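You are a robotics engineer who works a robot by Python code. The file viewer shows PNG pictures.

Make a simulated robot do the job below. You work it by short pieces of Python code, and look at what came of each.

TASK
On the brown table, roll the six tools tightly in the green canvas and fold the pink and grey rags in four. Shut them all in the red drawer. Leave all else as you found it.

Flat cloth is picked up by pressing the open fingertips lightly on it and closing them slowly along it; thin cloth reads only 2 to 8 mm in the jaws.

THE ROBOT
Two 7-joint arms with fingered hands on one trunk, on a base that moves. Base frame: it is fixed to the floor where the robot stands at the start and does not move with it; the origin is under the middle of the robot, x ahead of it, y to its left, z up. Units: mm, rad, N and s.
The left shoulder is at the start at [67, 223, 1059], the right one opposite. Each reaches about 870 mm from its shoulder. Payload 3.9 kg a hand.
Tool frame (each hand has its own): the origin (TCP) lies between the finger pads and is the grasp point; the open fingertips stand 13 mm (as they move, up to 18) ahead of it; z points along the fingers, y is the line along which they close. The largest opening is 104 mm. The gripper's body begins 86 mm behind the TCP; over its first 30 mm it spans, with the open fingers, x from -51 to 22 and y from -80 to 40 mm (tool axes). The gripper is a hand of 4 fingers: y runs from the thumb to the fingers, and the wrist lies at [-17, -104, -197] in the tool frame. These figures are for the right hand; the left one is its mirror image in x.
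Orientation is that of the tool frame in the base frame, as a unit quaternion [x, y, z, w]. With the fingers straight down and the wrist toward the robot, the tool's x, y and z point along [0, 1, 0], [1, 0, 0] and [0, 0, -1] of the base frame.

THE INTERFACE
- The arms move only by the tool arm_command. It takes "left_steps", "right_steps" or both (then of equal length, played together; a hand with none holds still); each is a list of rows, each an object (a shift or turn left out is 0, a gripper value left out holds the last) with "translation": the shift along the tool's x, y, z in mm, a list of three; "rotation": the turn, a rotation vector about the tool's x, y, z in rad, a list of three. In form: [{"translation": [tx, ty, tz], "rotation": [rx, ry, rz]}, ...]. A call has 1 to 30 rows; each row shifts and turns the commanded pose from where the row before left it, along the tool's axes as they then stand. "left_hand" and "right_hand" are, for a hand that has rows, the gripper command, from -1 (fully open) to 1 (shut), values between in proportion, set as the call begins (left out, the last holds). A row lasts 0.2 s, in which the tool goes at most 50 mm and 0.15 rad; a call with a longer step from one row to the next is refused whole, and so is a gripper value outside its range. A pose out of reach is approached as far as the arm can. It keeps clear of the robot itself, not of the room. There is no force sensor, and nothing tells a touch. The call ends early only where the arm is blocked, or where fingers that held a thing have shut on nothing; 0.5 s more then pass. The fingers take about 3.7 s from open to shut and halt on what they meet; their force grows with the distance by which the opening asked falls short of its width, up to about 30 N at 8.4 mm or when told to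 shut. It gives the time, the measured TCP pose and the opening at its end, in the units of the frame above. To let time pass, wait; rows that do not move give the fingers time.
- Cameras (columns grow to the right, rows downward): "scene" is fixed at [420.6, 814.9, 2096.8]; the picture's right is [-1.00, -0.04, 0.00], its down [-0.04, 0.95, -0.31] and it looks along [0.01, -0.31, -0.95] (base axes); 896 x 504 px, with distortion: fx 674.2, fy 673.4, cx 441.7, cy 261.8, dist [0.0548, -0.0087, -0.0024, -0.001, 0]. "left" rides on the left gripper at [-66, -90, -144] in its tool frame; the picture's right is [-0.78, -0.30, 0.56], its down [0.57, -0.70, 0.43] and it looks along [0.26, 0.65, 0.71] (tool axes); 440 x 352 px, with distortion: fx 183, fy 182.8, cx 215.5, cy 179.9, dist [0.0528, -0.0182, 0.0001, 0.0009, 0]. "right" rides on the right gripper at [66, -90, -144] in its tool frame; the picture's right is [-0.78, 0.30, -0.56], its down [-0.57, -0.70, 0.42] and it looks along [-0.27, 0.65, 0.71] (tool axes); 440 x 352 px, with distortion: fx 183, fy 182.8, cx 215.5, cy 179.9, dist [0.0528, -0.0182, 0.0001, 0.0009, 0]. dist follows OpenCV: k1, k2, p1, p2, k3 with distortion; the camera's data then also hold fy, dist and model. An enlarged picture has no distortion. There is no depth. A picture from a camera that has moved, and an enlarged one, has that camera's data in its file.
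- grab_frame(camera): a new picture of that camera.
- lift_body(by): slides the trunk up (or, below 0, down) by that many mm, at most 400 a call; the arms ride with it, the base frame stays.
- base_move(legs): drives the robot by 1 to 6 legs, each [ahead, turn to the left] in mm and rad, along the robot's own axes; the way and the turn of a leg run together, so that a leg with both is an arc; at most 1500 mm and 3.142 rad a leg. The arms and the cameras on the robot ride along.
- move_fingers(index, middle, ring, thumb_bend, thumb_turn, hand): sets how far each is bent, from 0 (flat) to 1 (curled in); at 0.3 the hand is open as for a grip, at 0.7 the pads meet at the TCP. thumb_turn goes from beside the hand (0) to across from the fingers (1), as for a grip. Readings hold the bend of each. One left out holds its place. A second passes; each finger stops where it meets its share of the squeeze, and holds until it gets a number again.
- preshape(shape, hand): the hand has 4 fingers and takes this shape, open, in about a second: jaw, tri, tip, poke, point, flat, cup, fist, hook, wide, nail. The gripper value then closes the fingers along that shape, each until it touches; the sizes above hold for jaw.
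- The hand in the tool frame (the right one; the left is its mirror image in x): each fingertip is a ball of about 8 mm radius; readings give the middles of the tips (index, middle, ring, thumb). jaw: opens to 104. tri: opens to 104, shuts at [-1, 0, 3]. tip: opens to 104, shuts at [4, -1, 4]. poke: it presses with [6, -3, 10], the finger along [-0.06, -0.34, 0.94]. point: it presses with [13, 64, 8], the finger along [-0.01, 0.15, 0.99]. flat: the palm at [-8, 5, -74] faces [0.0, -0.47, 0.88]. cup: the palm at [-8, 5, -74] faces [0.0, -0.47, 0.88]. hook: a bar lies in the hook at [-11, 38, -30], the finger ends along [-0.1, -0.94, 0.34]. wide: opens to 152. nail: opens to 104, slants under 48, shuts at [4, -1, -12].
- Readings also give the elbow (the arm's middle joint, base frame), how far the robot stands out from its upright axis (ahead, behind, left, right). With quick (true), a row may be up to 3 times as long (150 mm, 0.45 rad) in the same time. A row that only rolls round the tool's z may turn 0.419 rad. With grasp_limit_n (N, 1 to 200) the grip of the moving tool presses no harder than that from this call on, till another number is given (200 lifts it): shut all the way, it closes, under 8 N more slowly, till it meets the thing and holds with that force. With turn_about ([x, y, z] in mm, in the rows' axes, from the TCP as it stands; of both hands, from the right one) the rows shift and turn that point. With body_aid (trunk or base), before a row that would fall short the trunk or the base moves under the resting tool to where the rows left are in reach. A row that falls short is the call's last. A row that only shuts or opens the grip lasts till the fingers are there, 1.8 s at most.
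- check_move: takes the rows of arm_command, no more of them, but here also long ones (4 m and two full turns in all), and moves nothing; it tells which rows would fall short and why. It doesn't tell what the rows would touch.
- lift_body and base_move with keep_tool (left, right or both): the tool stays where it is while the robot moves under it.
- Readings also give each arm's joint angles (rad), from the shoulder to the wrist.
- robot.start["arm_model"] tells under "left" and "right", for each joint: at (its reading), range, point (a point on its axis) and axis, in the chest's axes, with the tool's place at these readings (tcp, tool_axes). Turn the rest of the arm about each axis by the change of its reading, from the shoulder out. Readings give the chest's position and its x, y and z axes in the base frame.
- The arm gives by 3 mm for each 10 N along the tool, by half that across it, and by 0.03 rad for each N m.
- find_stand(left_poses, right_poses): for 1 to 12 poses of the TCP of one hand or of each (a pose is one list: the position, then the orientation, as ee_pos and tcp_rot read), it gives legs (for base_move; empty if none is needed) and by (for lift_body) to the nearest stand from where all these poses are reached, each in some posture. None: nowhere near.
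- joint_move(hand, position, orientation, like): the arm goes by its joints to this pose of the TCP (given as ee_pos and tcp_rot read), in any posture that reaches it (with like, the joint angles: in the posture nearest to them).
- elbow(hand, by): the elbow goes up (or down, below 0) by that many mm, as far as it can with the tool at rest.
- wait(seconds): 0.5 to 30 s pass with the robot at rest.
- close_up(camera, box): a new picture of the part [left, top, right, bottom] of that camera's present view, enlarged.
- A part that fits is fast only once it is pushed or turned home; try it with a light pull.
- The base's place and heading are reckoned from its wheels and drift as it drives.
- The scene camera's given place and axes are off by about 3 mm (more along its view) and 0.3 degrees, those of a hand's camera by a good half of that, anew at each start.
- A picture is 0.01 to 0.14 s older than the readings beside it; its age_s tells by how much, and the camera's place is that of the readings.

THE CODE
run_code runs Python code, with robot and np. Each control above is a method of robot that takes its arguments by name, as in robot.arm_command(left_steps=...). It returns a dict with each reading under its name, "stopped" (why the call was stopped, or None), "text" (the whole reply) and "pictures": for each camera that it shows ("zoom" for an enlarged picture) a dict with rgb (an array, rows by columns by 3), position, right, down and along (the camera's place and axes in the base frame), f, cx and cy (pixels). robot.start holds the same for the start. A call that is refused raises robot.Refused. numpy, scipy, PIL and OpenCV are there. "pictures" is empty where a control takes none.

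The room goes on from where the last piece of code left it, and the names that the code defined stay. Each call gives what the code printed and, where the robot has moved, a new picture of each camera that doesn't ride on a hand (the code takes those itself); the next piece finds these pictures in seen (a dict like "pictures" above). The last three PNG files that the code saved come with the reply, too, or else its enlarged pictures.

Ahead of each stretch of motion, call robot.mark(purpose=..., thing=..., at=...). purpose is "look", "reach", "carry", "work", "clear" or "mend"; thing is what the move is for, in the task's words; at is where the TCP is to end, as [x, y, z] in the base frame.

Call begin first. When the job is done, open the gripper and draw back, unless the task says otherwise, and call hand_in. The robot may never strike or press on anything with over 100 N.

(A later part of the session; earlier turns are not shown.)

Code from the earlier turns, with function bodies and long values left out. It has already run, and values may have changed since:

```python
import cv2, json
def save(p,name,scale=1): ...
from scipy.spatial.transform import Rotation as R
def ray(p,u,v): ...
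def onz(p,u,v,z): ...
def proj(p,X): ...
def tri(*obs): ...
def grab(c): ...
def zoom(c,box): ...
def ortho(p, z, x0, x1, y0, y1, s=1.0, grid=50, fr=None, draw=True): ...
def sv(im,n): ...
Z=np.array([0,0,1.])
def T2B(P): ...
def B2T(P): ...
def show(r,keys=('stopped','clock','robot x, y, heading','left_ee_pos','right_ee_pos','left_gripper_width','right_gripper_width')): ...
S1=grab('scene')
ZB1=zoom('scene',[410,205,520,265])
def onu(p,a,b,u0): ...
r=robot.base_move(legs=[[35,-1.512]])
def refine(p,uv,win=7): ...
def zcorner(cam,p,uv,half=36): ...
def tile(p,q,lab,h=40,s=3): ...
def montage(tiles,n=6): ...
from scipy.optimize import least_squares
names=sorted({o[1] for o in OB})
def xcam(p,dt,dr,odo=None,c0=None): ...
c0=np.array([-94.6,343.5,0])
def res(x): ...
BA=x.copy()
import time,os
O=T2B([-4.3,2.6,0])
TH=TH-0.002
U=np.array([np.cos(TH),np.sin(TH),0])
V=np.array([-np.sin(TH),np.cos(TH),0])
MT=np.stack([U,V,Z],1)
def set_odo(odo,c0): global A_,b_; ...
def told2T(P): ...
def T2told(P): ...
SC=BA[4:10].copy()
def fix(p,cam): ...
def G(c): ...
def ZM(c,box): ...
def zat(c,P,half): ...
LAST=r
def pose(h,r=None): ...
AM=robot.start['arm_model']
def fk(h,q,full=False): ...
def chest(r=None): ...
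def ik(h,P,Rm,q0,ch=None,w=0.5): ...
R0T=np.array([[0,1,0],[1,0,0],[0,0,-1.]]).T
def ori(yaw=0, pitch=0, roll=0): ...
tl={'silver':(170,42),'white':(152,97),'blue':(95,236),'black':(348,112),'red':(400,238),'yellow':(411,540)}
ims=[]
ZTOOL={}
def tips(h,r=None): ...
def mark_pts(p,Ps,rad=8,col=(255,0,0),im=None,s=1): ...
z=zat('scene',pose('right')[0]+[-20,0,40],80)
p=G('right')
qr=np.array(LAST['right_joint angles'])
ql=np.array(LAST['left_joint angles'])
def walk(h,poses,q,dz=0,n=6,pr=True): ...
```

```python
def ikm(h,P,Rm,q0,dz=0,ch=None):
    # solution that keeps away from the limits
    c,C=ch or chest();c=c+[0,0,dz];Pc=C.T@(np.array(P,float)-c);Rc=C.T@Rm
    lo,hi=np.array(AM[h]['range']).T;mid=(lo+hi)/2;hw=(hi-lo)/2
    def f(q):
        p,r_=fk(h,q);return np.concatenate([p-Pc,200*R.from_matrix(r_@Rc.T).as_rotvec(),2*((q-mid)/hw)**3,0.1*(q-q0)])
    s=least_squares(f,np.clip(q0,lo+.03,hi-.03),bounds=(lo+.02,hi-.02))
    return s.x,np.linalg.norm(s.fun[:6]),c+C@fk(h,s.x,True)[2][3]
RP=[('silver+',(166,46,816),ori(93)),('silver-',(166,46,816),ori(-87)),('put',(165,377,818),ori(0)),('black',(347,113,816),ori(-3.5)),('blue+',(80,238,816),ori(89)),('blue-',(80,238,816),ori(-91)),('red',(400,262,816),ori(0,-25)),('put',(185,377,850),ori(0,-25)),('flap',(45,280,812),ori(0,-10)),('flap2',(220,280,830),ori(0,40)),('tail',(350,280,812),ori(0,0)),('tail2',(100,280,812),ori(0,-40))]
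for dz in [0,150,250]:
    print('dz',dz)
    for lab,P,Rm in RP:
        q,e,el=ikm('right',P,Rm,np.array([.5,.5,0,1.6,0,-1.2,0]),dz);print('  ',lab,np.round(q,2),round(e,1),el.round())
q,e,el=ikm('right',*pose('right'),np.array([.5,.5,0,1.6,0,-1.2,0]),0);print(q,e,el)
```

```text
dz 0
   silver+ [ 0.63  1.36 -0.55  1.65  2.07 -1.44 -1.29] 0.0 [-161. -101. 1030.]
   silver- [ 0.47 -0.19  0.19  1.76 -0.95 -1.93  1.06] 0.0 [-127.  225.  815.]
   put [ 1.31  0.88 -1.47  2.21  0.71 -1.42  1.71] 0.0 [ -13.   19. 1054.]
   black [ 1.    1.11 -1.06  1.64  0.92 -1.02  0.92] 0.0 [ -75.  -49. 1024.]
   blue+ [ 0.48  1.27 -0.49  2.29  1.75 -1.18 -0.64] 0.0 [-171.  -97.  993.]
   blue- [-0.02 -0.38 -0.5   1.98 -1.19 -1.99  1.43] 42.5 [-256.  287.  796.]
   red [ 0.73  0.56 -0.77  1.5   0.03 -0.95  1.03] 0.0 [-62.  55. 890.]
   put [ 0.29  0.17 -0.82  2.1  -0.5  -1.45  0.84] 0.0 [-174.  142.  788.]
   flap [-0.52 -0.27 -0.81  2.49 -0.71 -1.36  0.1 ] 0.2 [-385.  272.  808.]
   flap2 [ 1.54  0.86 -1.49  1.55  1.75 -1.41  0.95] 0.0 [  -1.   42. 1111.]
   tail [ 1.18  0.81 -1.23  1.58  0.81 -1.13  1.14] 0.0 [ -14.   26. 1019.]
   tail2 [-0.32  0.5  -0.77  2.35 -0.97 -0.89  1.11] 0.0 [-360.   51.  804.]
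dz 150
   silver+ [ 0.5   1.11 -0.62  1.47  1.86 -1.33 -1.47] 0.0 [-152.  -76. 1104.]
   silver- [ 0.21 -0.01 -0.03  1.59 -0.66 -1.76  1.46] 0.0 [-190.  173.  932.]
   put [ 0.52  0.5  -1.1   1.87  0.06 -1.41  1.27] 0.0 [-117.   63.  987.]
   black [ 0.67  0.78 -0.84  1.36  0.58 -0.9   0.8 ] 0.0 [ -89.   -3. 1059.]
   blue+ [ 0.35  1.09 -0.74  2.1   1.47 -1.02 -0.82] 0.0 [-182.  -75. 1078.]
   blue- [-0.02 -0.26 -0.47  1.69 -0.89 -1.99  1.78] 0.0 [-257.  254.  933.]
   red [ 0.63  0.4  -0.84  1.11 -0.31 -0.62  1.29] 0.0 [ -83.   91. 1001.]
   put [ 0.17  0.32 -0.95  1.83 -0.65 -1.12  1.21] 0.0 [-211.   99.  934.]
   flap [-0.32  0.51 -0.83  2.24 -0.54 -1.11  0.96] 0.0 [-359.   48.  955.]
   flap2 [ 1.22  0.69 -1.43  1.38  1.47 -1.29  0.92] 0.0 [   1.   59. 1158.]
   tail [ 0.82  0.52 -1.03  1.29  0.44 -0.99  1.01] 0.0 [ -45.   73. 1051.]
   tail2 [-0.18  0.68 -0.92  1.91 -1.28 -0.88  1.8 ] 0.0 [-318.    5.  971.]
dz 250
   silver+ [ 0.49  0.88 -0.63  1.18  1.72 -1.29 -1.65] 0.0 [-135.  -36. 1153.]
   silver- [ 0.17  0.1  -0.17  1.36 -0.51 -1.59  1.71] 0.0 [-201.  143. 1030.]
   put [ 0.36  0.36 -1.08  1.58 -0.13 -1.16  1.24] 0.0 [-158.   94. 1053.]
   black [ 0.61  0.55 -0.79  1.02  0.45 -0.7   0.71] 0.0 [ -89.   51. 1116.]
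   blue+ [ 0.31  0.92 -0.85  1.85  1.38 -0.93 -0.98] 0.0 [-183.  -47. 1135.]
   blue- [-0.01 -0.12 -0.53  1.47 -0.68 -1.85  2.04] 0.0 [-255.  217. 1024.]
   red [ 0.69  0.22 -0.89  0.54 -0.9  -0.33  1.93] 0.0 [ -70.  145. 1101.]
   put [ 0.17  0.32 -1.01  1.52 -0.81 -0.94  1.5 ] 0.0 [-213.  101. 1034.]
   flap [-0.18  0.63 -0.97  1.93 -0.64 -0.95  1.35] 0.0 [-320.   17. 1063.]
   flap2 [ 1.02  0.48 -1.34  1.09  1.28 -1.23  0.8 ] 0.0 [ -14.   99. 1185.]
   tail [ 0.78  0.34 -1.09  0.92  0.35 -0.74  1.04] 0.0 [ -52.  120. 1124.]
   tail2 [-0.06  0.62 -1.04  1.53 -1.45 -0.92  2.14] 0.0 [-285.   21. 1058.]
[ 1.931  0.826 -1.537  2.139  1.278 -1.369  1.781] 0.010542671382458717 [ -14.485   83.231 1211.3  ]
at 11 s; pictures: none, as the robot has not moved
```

```python
from scipy.interpolate import PchipInterpolator, CubicSpline
CMD={}
def sync(h=None):
    for k in ([h] if h else ['left','right']): CMD[k]=pose(k)
def gv(w): return float(np.clip(1-2*w/104.,-1,1))
def traj(h,keys,n=None,v=38.,w=0.12,ease=(True,True),start=None):
    ks=[start or CMD[h]]+[(np.array(P,float),Rm) for P,Rm in keys]
    ks=[(P,Rm if Rm is not None else None) for P,Rm in ks]
    for i in range(1,len(ks)):
        if ks[i][1] is None: ks[i]=(ks[i][0],ks[i-1][1])
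    Rr=ks[0][1];Y=np.array([np.concatenate([P,R.from_matrix(Rm@Rr.T).as_rotvec()]) for P,Rm in ks])
    d=np.maximum(np.maximum(np.linalg.norm(np.diff(Y[:,:3],axis=0),axis=1)/v,np.linalg.norm(np.diff(Y[:,3:],axis=0),axis=1)/w),1e-3)
    s=np.concatenate([[0],np.cumsum(d)]);sp=PchipInterpolator(s,Y)
    ss=np.linspace(0,s[-1],400);yy=sp(ss)
    dd=np.maximum(np.linalg.norm(np.diff(yy[:,:3],axis=0),axis=1)/v,np.linalg.norm(np.diff(yy[:,3:],axis=0),axis=1)/w)+1e-9
    L=np.concatenate([[0],np.cumsum(dd)])
    if n is None: n=max(1,int(np.ceil(L[-1]+0.8*sum(ease))))
    wt=np.ones(n)
    if n>=3:
        if ease[0]: wt[0]*=.45
        if ease[1]: wt[-1]*=.35
    if n>=5:
        if ease[0]: wt[1]*=.85
        if ease[1]: wt[-2]*=.7
    y=sp(np.interp(np.cumsum(wt)/wt.sum()*L[-1],L,ss))
    return [(a[:3],R.from_rotvec(a[3:]).as_matrix()@Rr) for a in y]
def rows(h,ps):
    P0,R0_=CMD[h];out=[]
    for P,Rm in ps:
        out.append({'translation':[round(float(a),3) for a in R0_.T@(P-P0)],'rotation':[round(float(a),5) for a in R.from_matrix(R0_.T@Rm).as_rotvec()]});P0,R0_=P,Rm
    return out
def rep(r,hs=('left','right')):
    print('t',r['clock'],'stopped',r['stopped'])
    for h in hs:
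        P,Rm=pose(h,r);e=P-CMD[h][0];er=np.degrees(R.from_matrix(Rm@CMD[h][1].T).as_rotvec())
        print(' ',h,P.round(1),'err',e.round(1),er.round(1),'w',r[h+'_gripper_width'],'q',np.round(r[h+'_joint angles'],2),'\n    tips',tips(h,r).round(1).tolist())
def move(left=None,right=None,lw=None,rw=None,quiet=False,**kw):
    global LAST
    n=max(len(left or []),len(right or []));a={}
    if left is not None: left=list(left)+[left[-1] if left else CMD['left']]*(n-len(left));a['left_steps']=rows('left',left)
    if right is not None: right=list(right)+[right[-1] if right else CMD['right']]*(n-len(right));a['right_steps']=rows('right',right)
    if lw is not None: a['left_hand']=gv(lw)
    if rw is not None: a['right_hand']=gv(rw)
    r=robot.arm_command(**a,**kw);LAST=r
    if left: CMD['left']=left[-1]
    if right: CMD['right']=right[-1]
    if not quiet or r['stopped']: rep(r,[h for h,x in(('left',left),('right',right)) if x])
    if r['stopped']: print(r['text'][:600])
    return r
def check(left=None,right=None):
    n=max(len(left or []),len(right or []));a={}
    if left: a['left_steps']=rows('left',list(left)+[left[-1]]*(n-len(left)))
    if right: a['right_steps']=rows('right',list(right)+[right[-1]]*(n-len(right)))
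    r=robot.check_move(**a);print(r['text'][:700]);return r
def mk(purpose,thing,P): robot.mark(purpose=purpose,thing=thing,at=[round(float(a),1) for a in T2told(P)])
def jmove(h,P,Rm,like=None):
    global LAST
    a=dict(hand=h,position=[float(x) for x in T2told(P)],orientation=[float(x) for x in R.from_matrix(A_.T@Rm).as_quat()])
    if like is not None: a['like']=[float(x) for x in like]
    r=robot.joint_move(**a);LAST=r;CMD[h]=(np.array(P,float),Rm);rep(r,[h]);return r
mk('reach','silver tool',[166,46,818])
LAST=robot.lift_body(by=150);sync();rep(LAST);print(chest())
q,e,el=ikm('right',[166,60,930],ori(93),np.array([.5,1.1,-.6,1.5,1.8,-1.3,-1.4]));print(q,e,el)
r=jmove('right',[166,60,930],ori(93),q);print(r['text'][:300])
```

```text
t 13.6 stopped None
  left [  61.7  845.9 1118.4] err [0. 0. 0.] [0. 0. 0.] w 103.6 q [-0.15  0.94  0.8   2.33  1.23 -1.79  0.24] 
    tips [[120.6, 833.2, 1116.2], [122.0, 855.7, 1114.0], [122.9, 879.6, 1118.6], [1.7, 847.0, 1117.2]]
  right [ 155.   441.5 1112.9] err [0. 0. 0.] [0. 0. 0.] w 103.6 q [ 1.63  0.72 -1.12  1.77 -1.99  1.6  -1.79] 
    tips [[213.8, 453.4, 1109.4], [214.9, 429.6, 1108.8], [213.9, 405.9, 1113.1], [95.0, 442.5, 1112.3]]
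(array([-344.999,  391.377, 1208.1  ]), array([[ 1.  ,  0.02,  0.  ],
       [-0.02,  1.  ,  0.  ],
       [-0.  , -0.  ,  1.  ]]))
[ 0.597  1.308 -0.576  1.665  2.017 -1.388 -1.295] 0.007806865670219503 [-158.151  -96.905 1161.923]
t 19.0 stopped None
  right [166.3  60.5 930.6] err [0.3 0.5 0.6] [ 0.1  0.1 -0.2] w 104.0 q [ 0.57  1.29 -0.54  1.66  1.99 -1.4  -1.28] 
    tips [[150.9, 118.5, 927.7], [174.6, 121.1, 926.9], [198.4, 121.4, 931.2], [168.9, 0.6, 929.5]]
clock: 19.0
left_ee_pos: [133.9, 909.1, 1118.8]
left_tcp_rot: [0.583, 0.812, -0.002, 0.003]
left_gripper_width: 103.6
left_shape: jaw
left_bend: [0.3, 0.3, 0.3, 0.3, 0.98]
left_fingertips: [[-11.7, 59.1, 2.3], [10.8, 60.1, 4.3], [34.7, 60.6, -0.4], [0.1, -60.0, 1.2]]
left_joint angles: [-0.147, 0.94
at 19 s; pictures: scene
```

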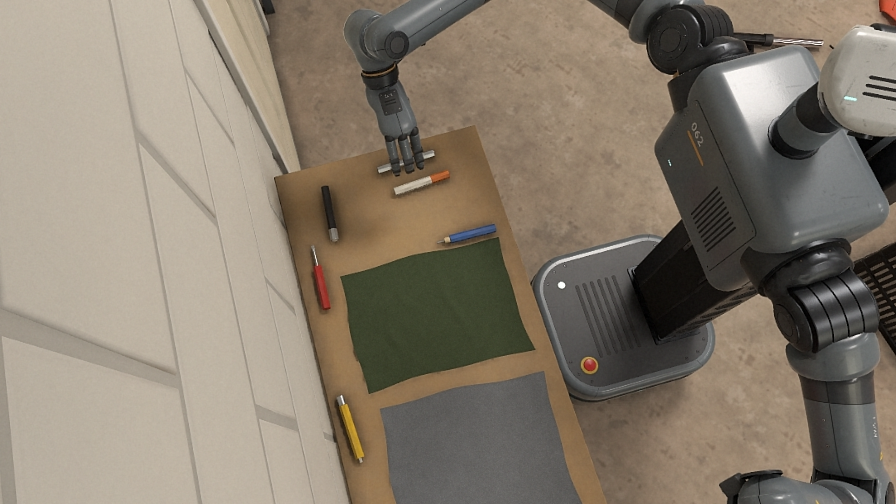

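```python
r=move(right=traj('right',[((161,45.5,845),ori(92.9))],n=8),rw=34)
def look(h,P=None,half=80,extra=None,name='a.png',hb=[60,110,330,326]):
    P=pose(h)[0] if P is None else np.array(P,float)
    zs=zat('scene',P,half);zh=ZM(h,hb if h=='right' else [440-hb[2],hb[1],440-hb[0],hb[3]])
    a=mark_pts(zs,tips(h),col=(0,255,255));b=mark_pts(zh,tips(h),col=(0,255,255),s=a.shape[0]/zh['rgb'].shape[0])
    if extra is not None:
        mark_pts(zs,extra,0.5,(255,0,255),a);mark_pts(zh,extra,0.5,(255,0,255),b,s=a.shape[0]/zh['rgb'].shape[0])
    sv(np.hstack([a,b[:a.shape[0]]]),name);return zs,zh
ex=np.array([[228.5,49,808.3],[104,42.7,808.3],[202,47.7,816.5],[131,44,816.5],[208,105.7,809],[87.5,97.2,809]])
zs,zh=look('right',extra=ex)
sv(ortho(zh,808.3,70,260,-10,140,4,grid=20),'b.png')
```

```text
t 20.9 stopped None
  right [161.8  46.  844.6] err [ 0.8  0.5 -0.4] [ 0.1  0.1 -0. ] w 33.3 q [ 0.5   1.18 -0.6   1.54  1.9  -1.34 -1.42] 
    tips [[151.4, 70.2, 840.0], [172.5, 71.9, 840.5], [192.6, 72.7, 844.4], [163.4, 19.7, 841.5]]
at 21 s; pictures: scene, a.png, b.png
```

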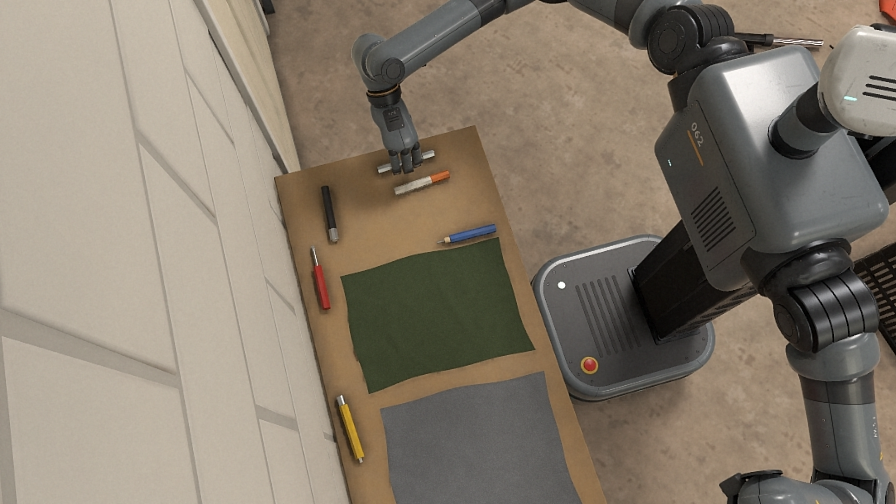

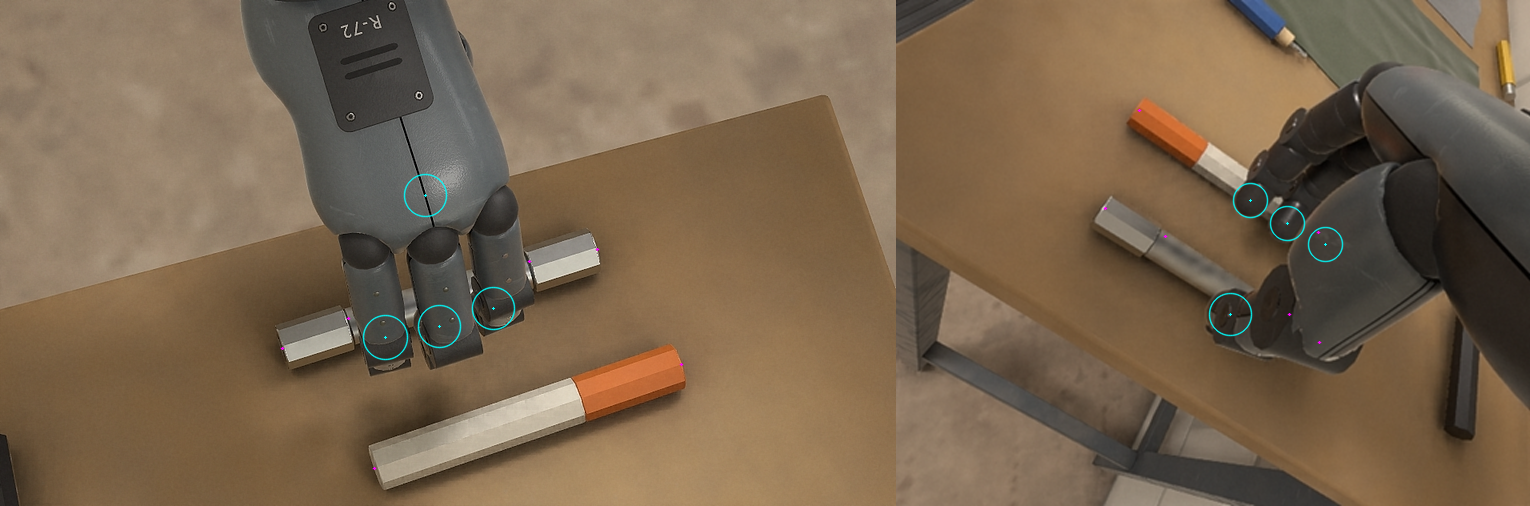

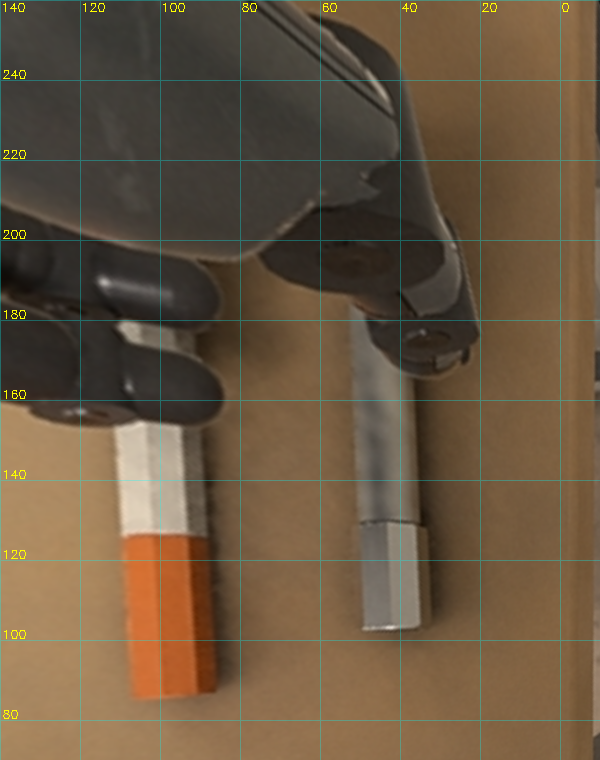

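```python
r=move(right=traj('right',[((160.5,44.8,814.3),None)],n=4))
r=move(right=[CMD['right']]*1,rw=0,grasp_limit_n=12)
zs,zh=look('right',extra=ex)
```

```text
t 22.1 stopped None
  right [160.4  45.3 813.5] err [-0.1  0.5 -0.8] [ 0.   0.1 -0.1] w 33.3 q [ 0.49  1.13 -0.62  1.48  1.87 -1.31 -1.46] 
    tips [[150.2, 69.5, 808.8], [171.2, 71.1, 809.4], [191.3, 71.9, 813.2], [162.0, 19.0, 810.5]]
t 23.8 stopped None
  right [160.8  45.3 814.4] err [0.3 0.5 0.1] [ 0.  0. -0.] w 7.3 q [ 0.49  1.13 -0.62  1.49  1.87 -1.31 -1.46] 
    tips [[152.2, 57.3, 810.5], [170.5, 56.4, 809.9], [190.0, 54.5, 814.3], [160.7, 33.2, 811.0]]
at 24 s; pictures: scene, a.png
```

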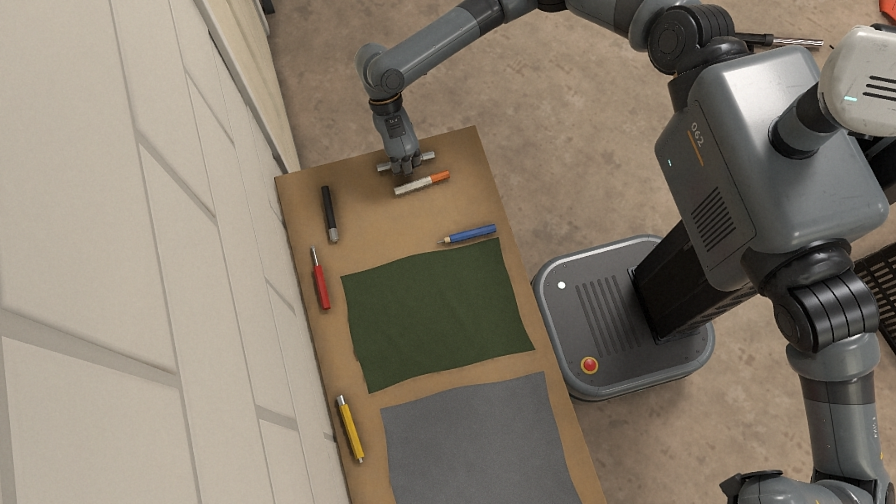

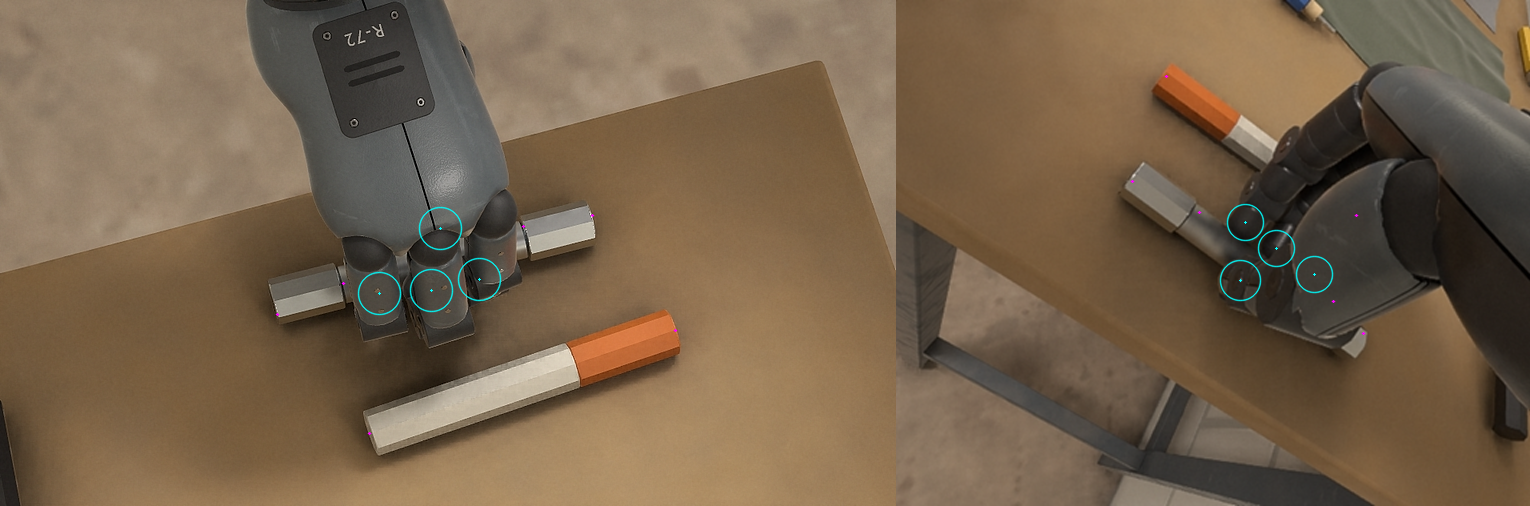

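```python
z=zat('right',pose('right')[0]+[-25,0,-5],50);sv(mark_pts(z,tips('right'),s=2.5,col=(0,255,255)),'a.png')
z2=zat('scene',pose('right')[0],75);sv(ortho(z2,808.5,90,250,10,90,6,grid=20),'b.png')
print(LAST['right_bend'],LAST['right_fingertips'])
```

```text
[0.67, 0.68, 0.7, 0.67, 1.0] [[7.9, 12.4, 3.9], [-10.3, 10.6, 4.5], [-29.7, 7.7, 0.1], [0.7, -12.1, 3.4]]
at 24 s; pictures: a.png, b.png
```

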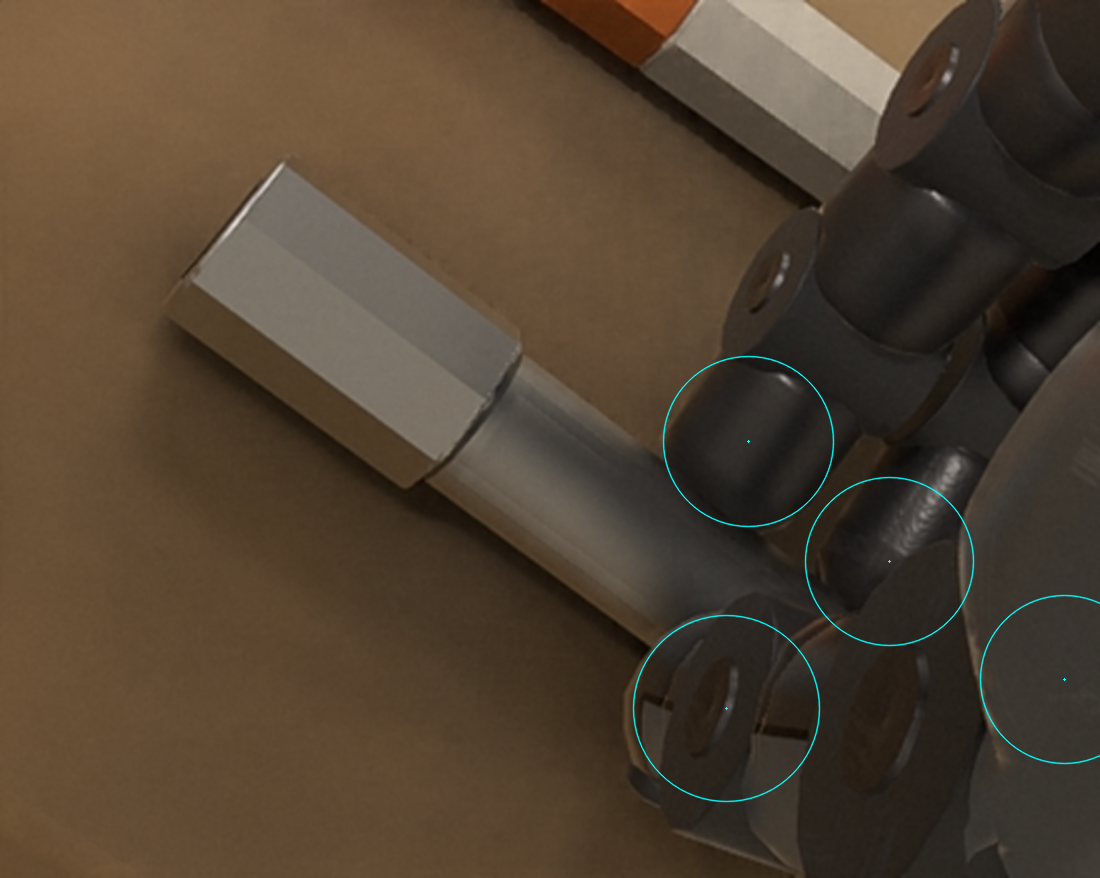

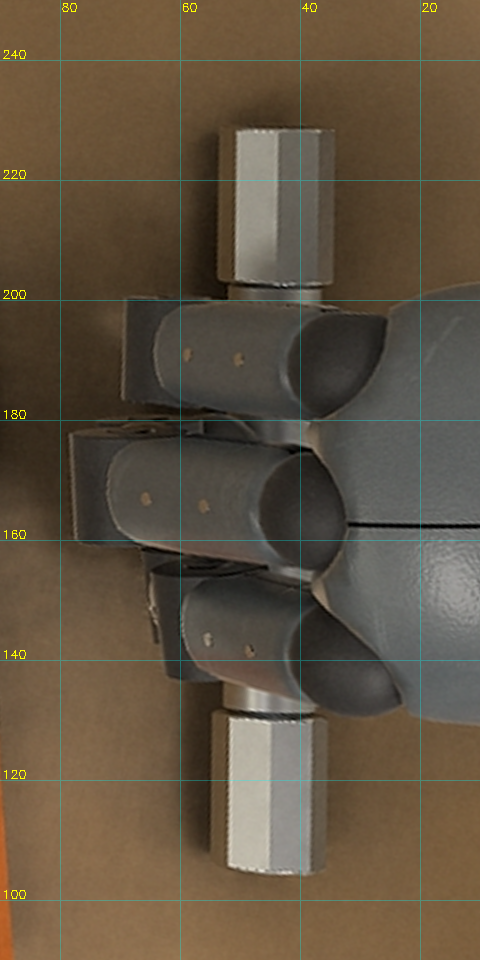

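```python
z3=ZM('right',[40,0,300,208]);z4=ZM('right',[130,20,270,132]);z5=ZM('right',[0,110,200,270])
Sx=fix(S1,'scene')
a=ortho(z3,802,-20,260,-20,400,2.5,grid=20);b=ortho(Sx,802,-20,260,-20,400,2.5,grid=20)
sv(a,'a.png');sv(b,'b.png');save(G('right'),'c.png',2.5)
```

```text
at 24 s; pictures: a.png, b.png, c.png
```

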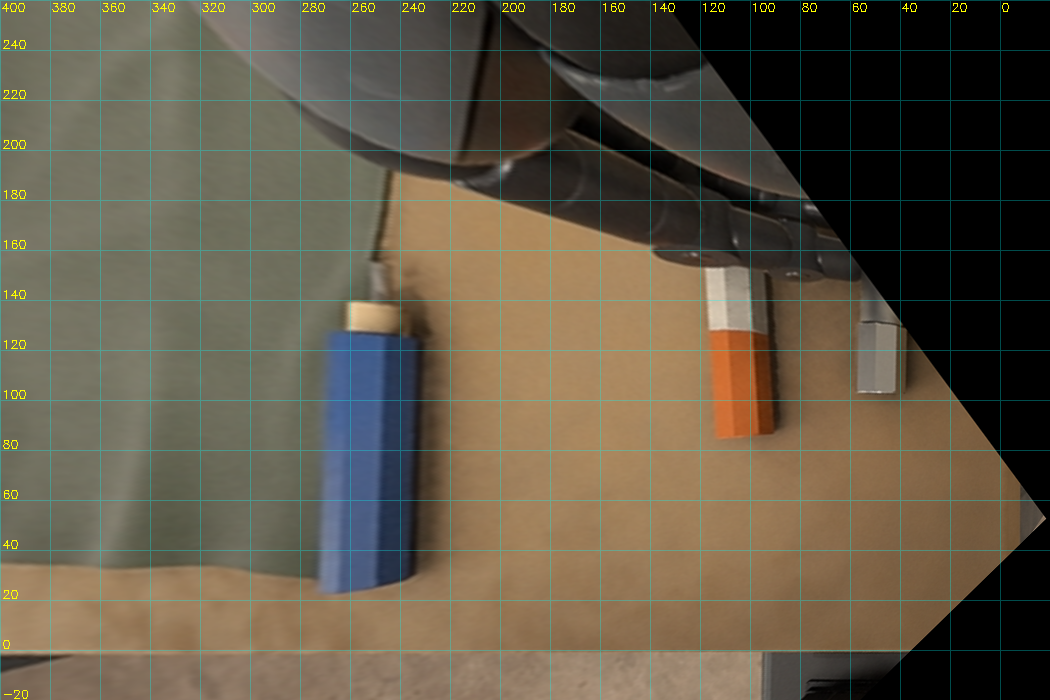

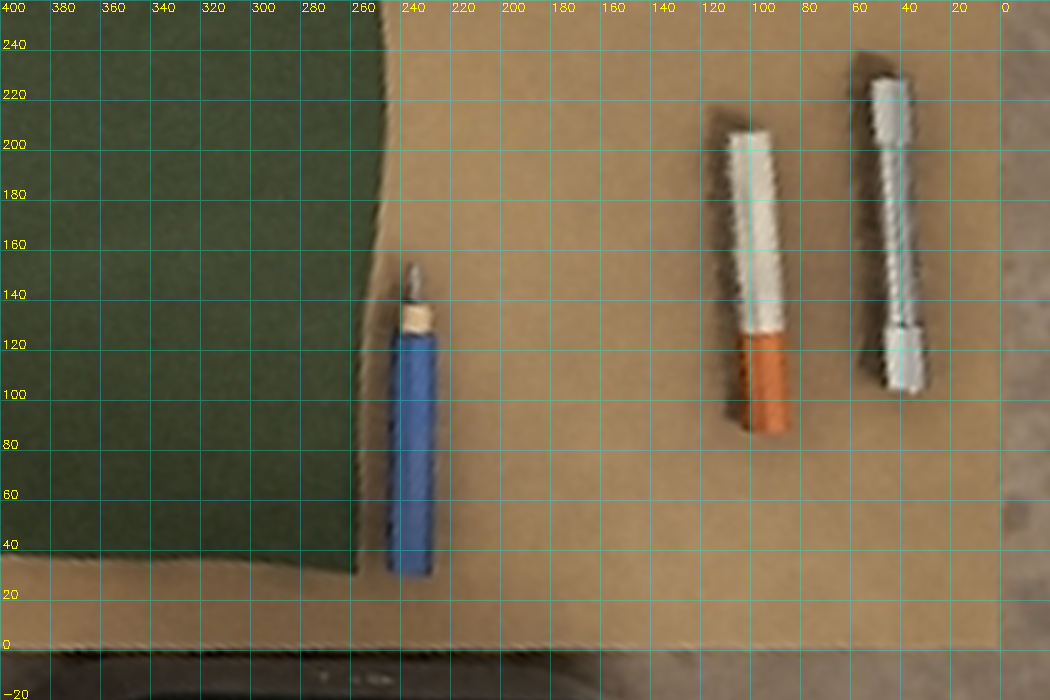

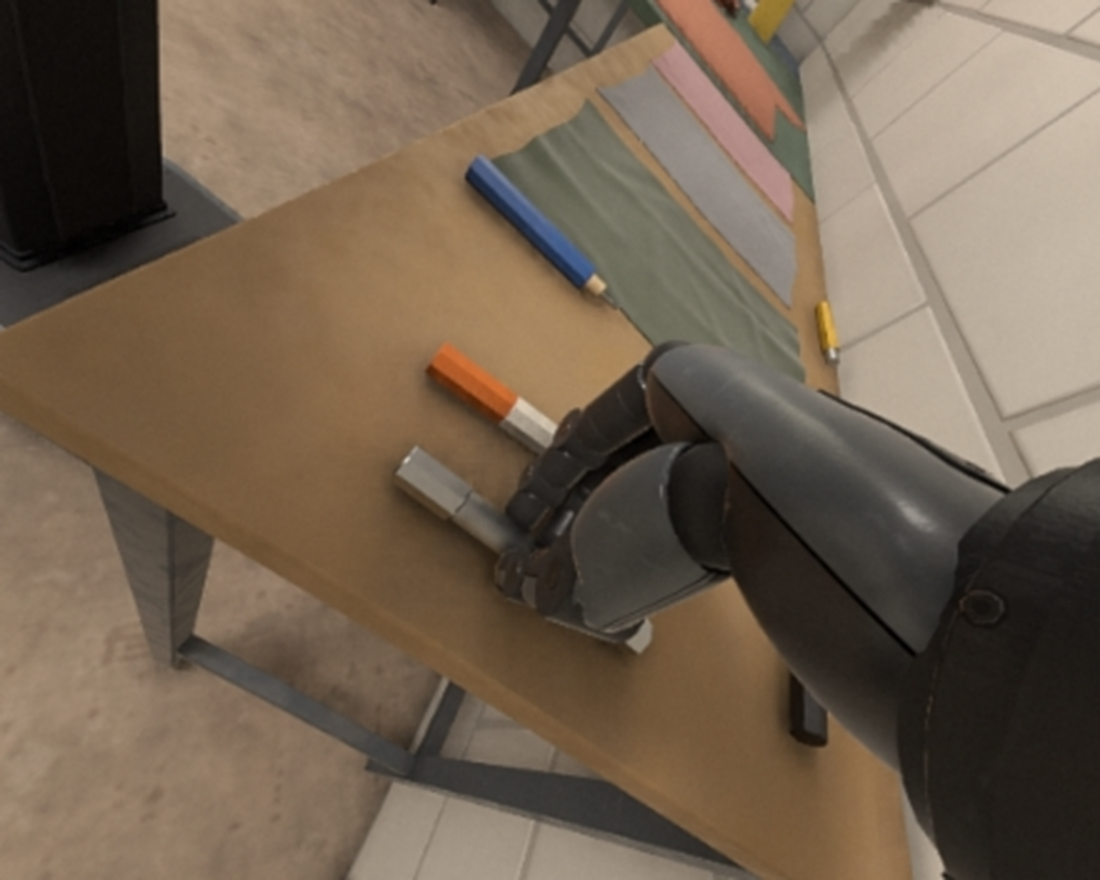

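```python
FP={n:B2T([*P,0]) for n,P in zip(names,BA[34:].reshape(-1,2))}
for n in FP: FP[n][2]=800 if n[0]=='T' else 802
z6=ZM('right',[180,0,340,128]);z7=ZM('right',[140,110,250,198])
ims=[]
for z in (z6,z7):
    im=mark_pts(z,np.array(list(FP.values())),0.3,(255,0,255),s=2.2)
    mark_pts(z,np.array([[155,237.1,808.5],[87.5,97.2,809],[127.5,100,818],[127,237.7,817],[30,239.7,817]]),0.3,(0,255,255),im,s=2.2);ims.append(im)
sv(ims[0],'a.png');sv(ims[1],'b.png');print(z6['position'],z6['f'],z7['f'])
```

```text
[ 99.169 -48.276 958.4  ] 513.3 733.4
at 24 s; pictures: a.png, b.png
```

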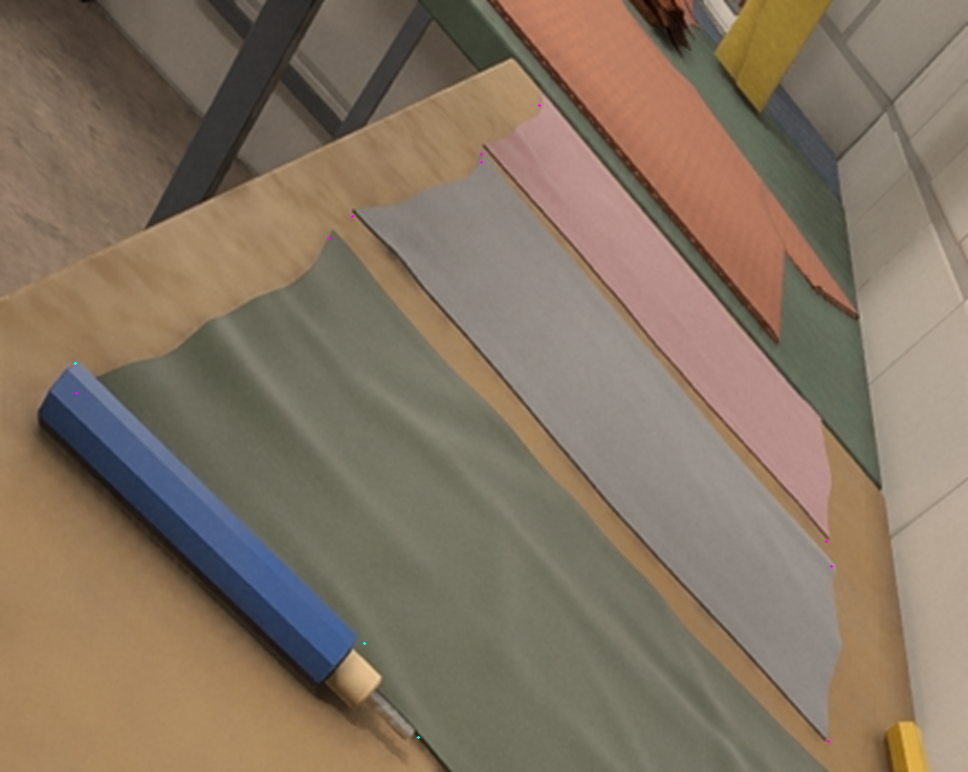

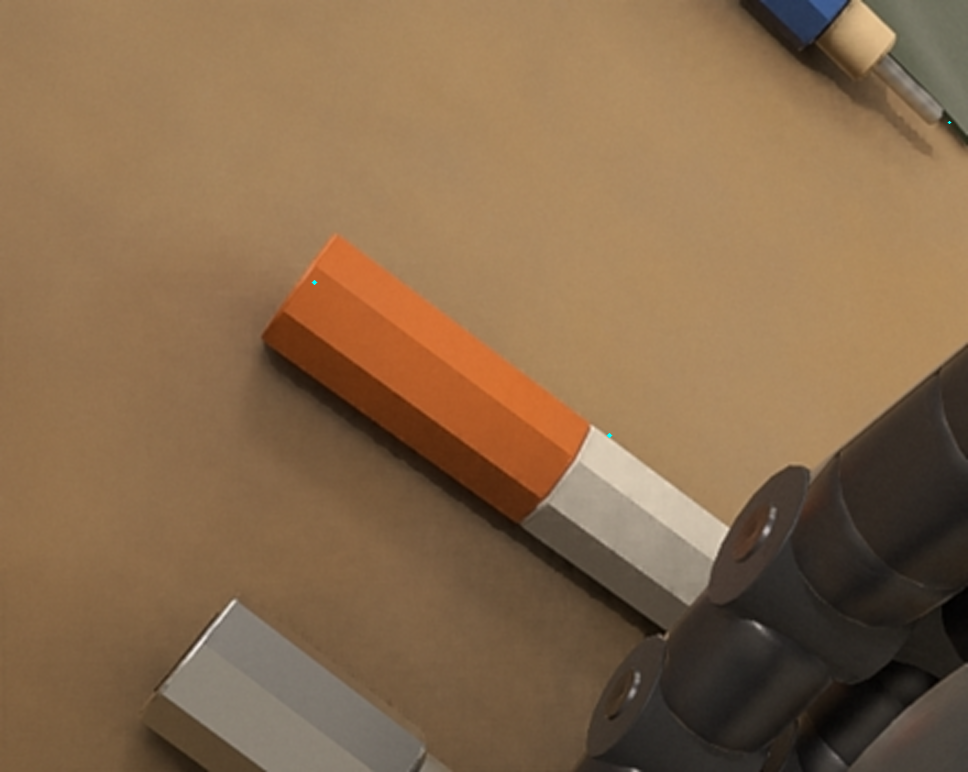

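```python
def pnp(ob,st=4.,sr=0.008):
    def f(x):
        o=[]
        for p,X,uv,s in ob: o+=list((proj(xcam(p,x[:3],x[3:]),X)[0]-uv)/s)
        return np.array(o+list(x[:3]/st)+list(x[3:]/sr))
    so=least_squares(f,np.zeros(6),x_scale=[1,1,1,.003,.003,.003]);print('d',so.x.round(4),'sd',np.sqrt(np.diag(np.linalg.inv(so.jac.T@so.jac))).round(4),'res',so.fun[:-6].round(1));return so.x
k=2.2
ob=[(z6,FP[n],np.array(uv)/k,1.) for n,uv in dict(CNL=(334,231),GNR=(354,210),PNR=(486,146),PNL=(543,98),PFR=(829,539),GFL=(835,566),GFR=(828,740)).items()]
ob+=[(z7,np.array(X),np.array(uv)/k,2.) for X,uv in [((155,237.1,808.5),(938,116)),((87.5,97.2,809),(299,286)),((127.5,100,809),(557,473)),((104.5,45.1,808.8),(190,661))]]
x=pnp(ob)
```

```text
d [ 0.508  2.491  1.179 -0.006 -0.006  0.002] sd [0.487 0.678 1.121 0.001 0.002 0.001] res [-1.4  0.4 -0.1 -0.3 -0.   0.4  0.8 -0.2  0.3  0.1 -0.7 -0.9  0.1  0.2
  1.3  1.3  0.1 -0.6  0.4  0.1 -0.4 -0.4]
at 24 s; pictures: none, as the robot has not moved
```

```python
mk('carry','silver tool',[163,382,817])
r=move(right=traj('right',[((161,50,832),None),((162,80,858),ori(84))],n=4))
zs,zh=look('right');print(LAST['right_fingertips'])
```

```text
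t 25.0 stopped None
  right [162.4  81.  858.2] err [0.4 1.  0.2] [0.  0.1 0.2] w 6.6 q [ 0.47  1.23 -0.6   1.71  1.87 -1.18 -1.18] 
    tips [[155.8, 94.1, 854.3], [173.8, 90.5, 853.7], [192.8, 85.6, 857.6], [160.5, 69.0, 854.8]]
[[7.9, 12.4, 3.9], [-10.3, 10.6, 4.5], [-29.7, 7.7, 0.5], [0.7, -12.1, 3.4]]
at 25 s; pictures: scene, a.png
```

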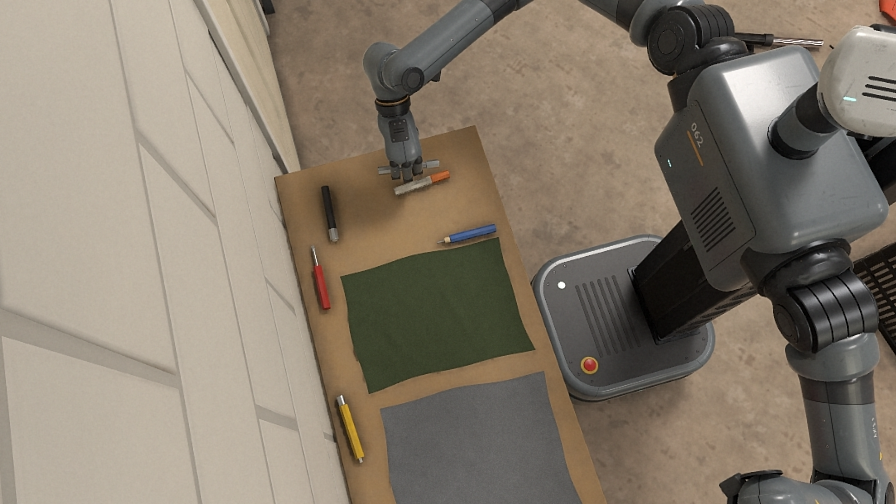

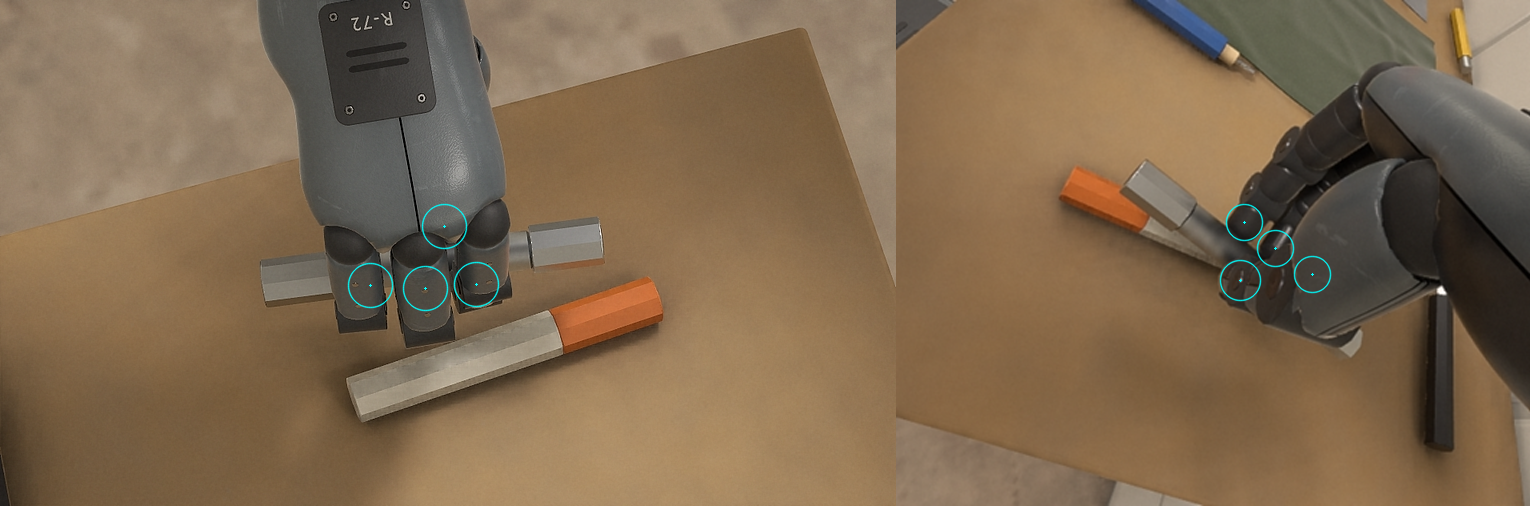

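```python
ps=traj('right',[((166,250,872),ori(40)),((168,372,845),ori(6)),((168,380,817.8),ori(3.4))]);print(len(ps))
r=move(right=ps)
zs,zh=look('right');sv(ortho(zs,812,110,230,290,460,5,grid=20),'b.png')
```

```text
14
t 27.5 stopped stopped in row 11 (right hand): the held thing left the tool; the commanded pose is now the measured one
  right [168.1 330.1 862.7] err [  0.1 -49.9  44.9] [-0.2  0.  15. ] w 0.0 q [ 0.47  0.72 -0.94  2.08  0.31 -1.25  0.88] 
    tips [[170.4, 338.1, 859.1], [175.4, 321.0, 859.3], [181.2, 303.3, 862.7], [163.5, 328.9, 861.1]]
clock: 27.5
left_ee_pos: [133.8, 910.2, 1118.4]
left_tcp_rot: [0.583, 0.812, -0.003, 0.004]
left_gripper_width: 103.6
left_shape: jaw
left_bend: [0.3, 0.3, 0.3, 0.3, 0.98]
left_fingertips: [[-11.7, 59.1, 2.3], [10.8, 60.1, 4.3], [34.7, 60.6, -0.4], [0.1, -60.0, 1.2]]
left_joint angles: [-0.148, 0.939, 0.801, 2.328, 1.225, -1.789, 0.236]
left_elbow: [-193.0, 806.8, 1055.9]
right_ee_pos: [407.7, 459.5, 862.7]
right_tcp_rot: [0.438, 0.899, -0.001, 0.001]
right_gripper_width: 0.0
right_shape: jaw
right_bend: [0.7, 0.71, 0.71, 0.7, 1.0]
right_fingertips: [[6.8, 4.7, 3.6], [-11.0, 4.0, 3.4], [-29.6,
at 27 s; pictures: scene, a.png, b.png
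```

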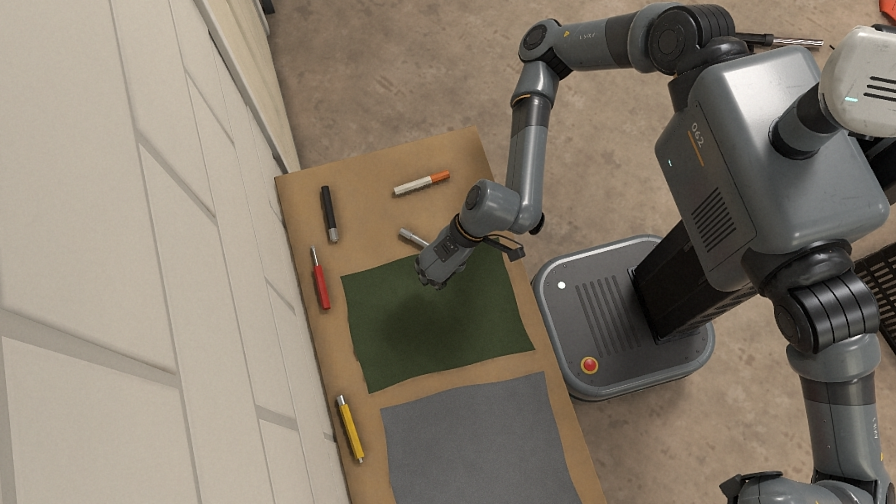

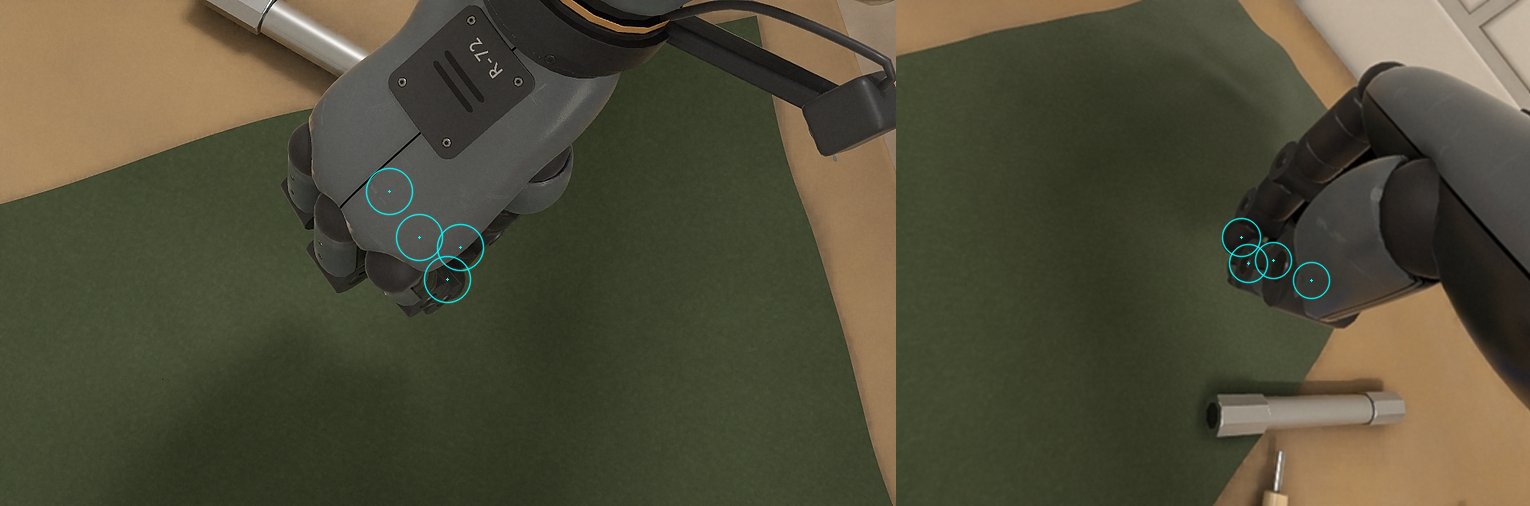

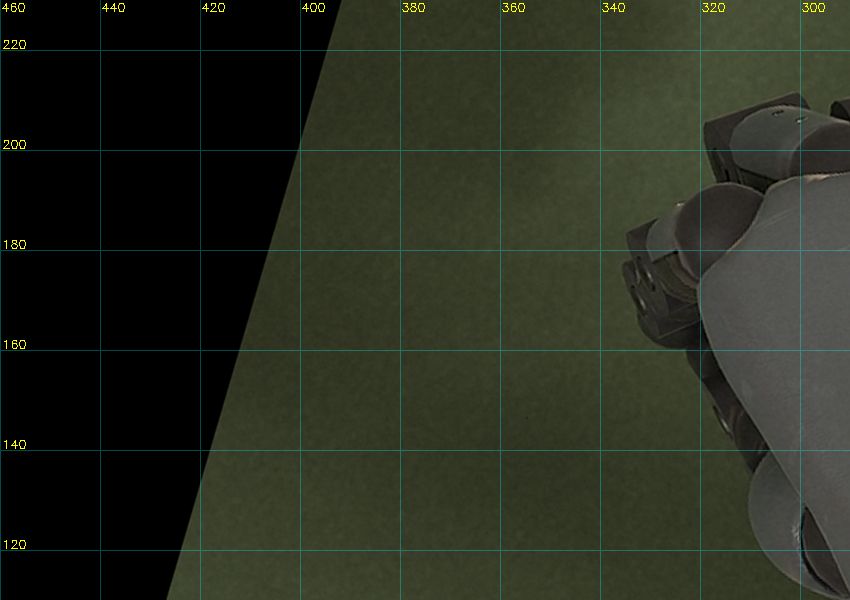

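```python
sync('right')
zh=ZM('right',[170,220,340,352]);
sv(ortho(zh,809.5,20,270,160,320,4,grid=20),'a.png');sv(ortho(zs,809.5,120,270,160,320,4,grid=20),'b.png');save(zh,'c.png',2)
```

```text
at 27 s; pictures: a.png, b.png, c.png
```

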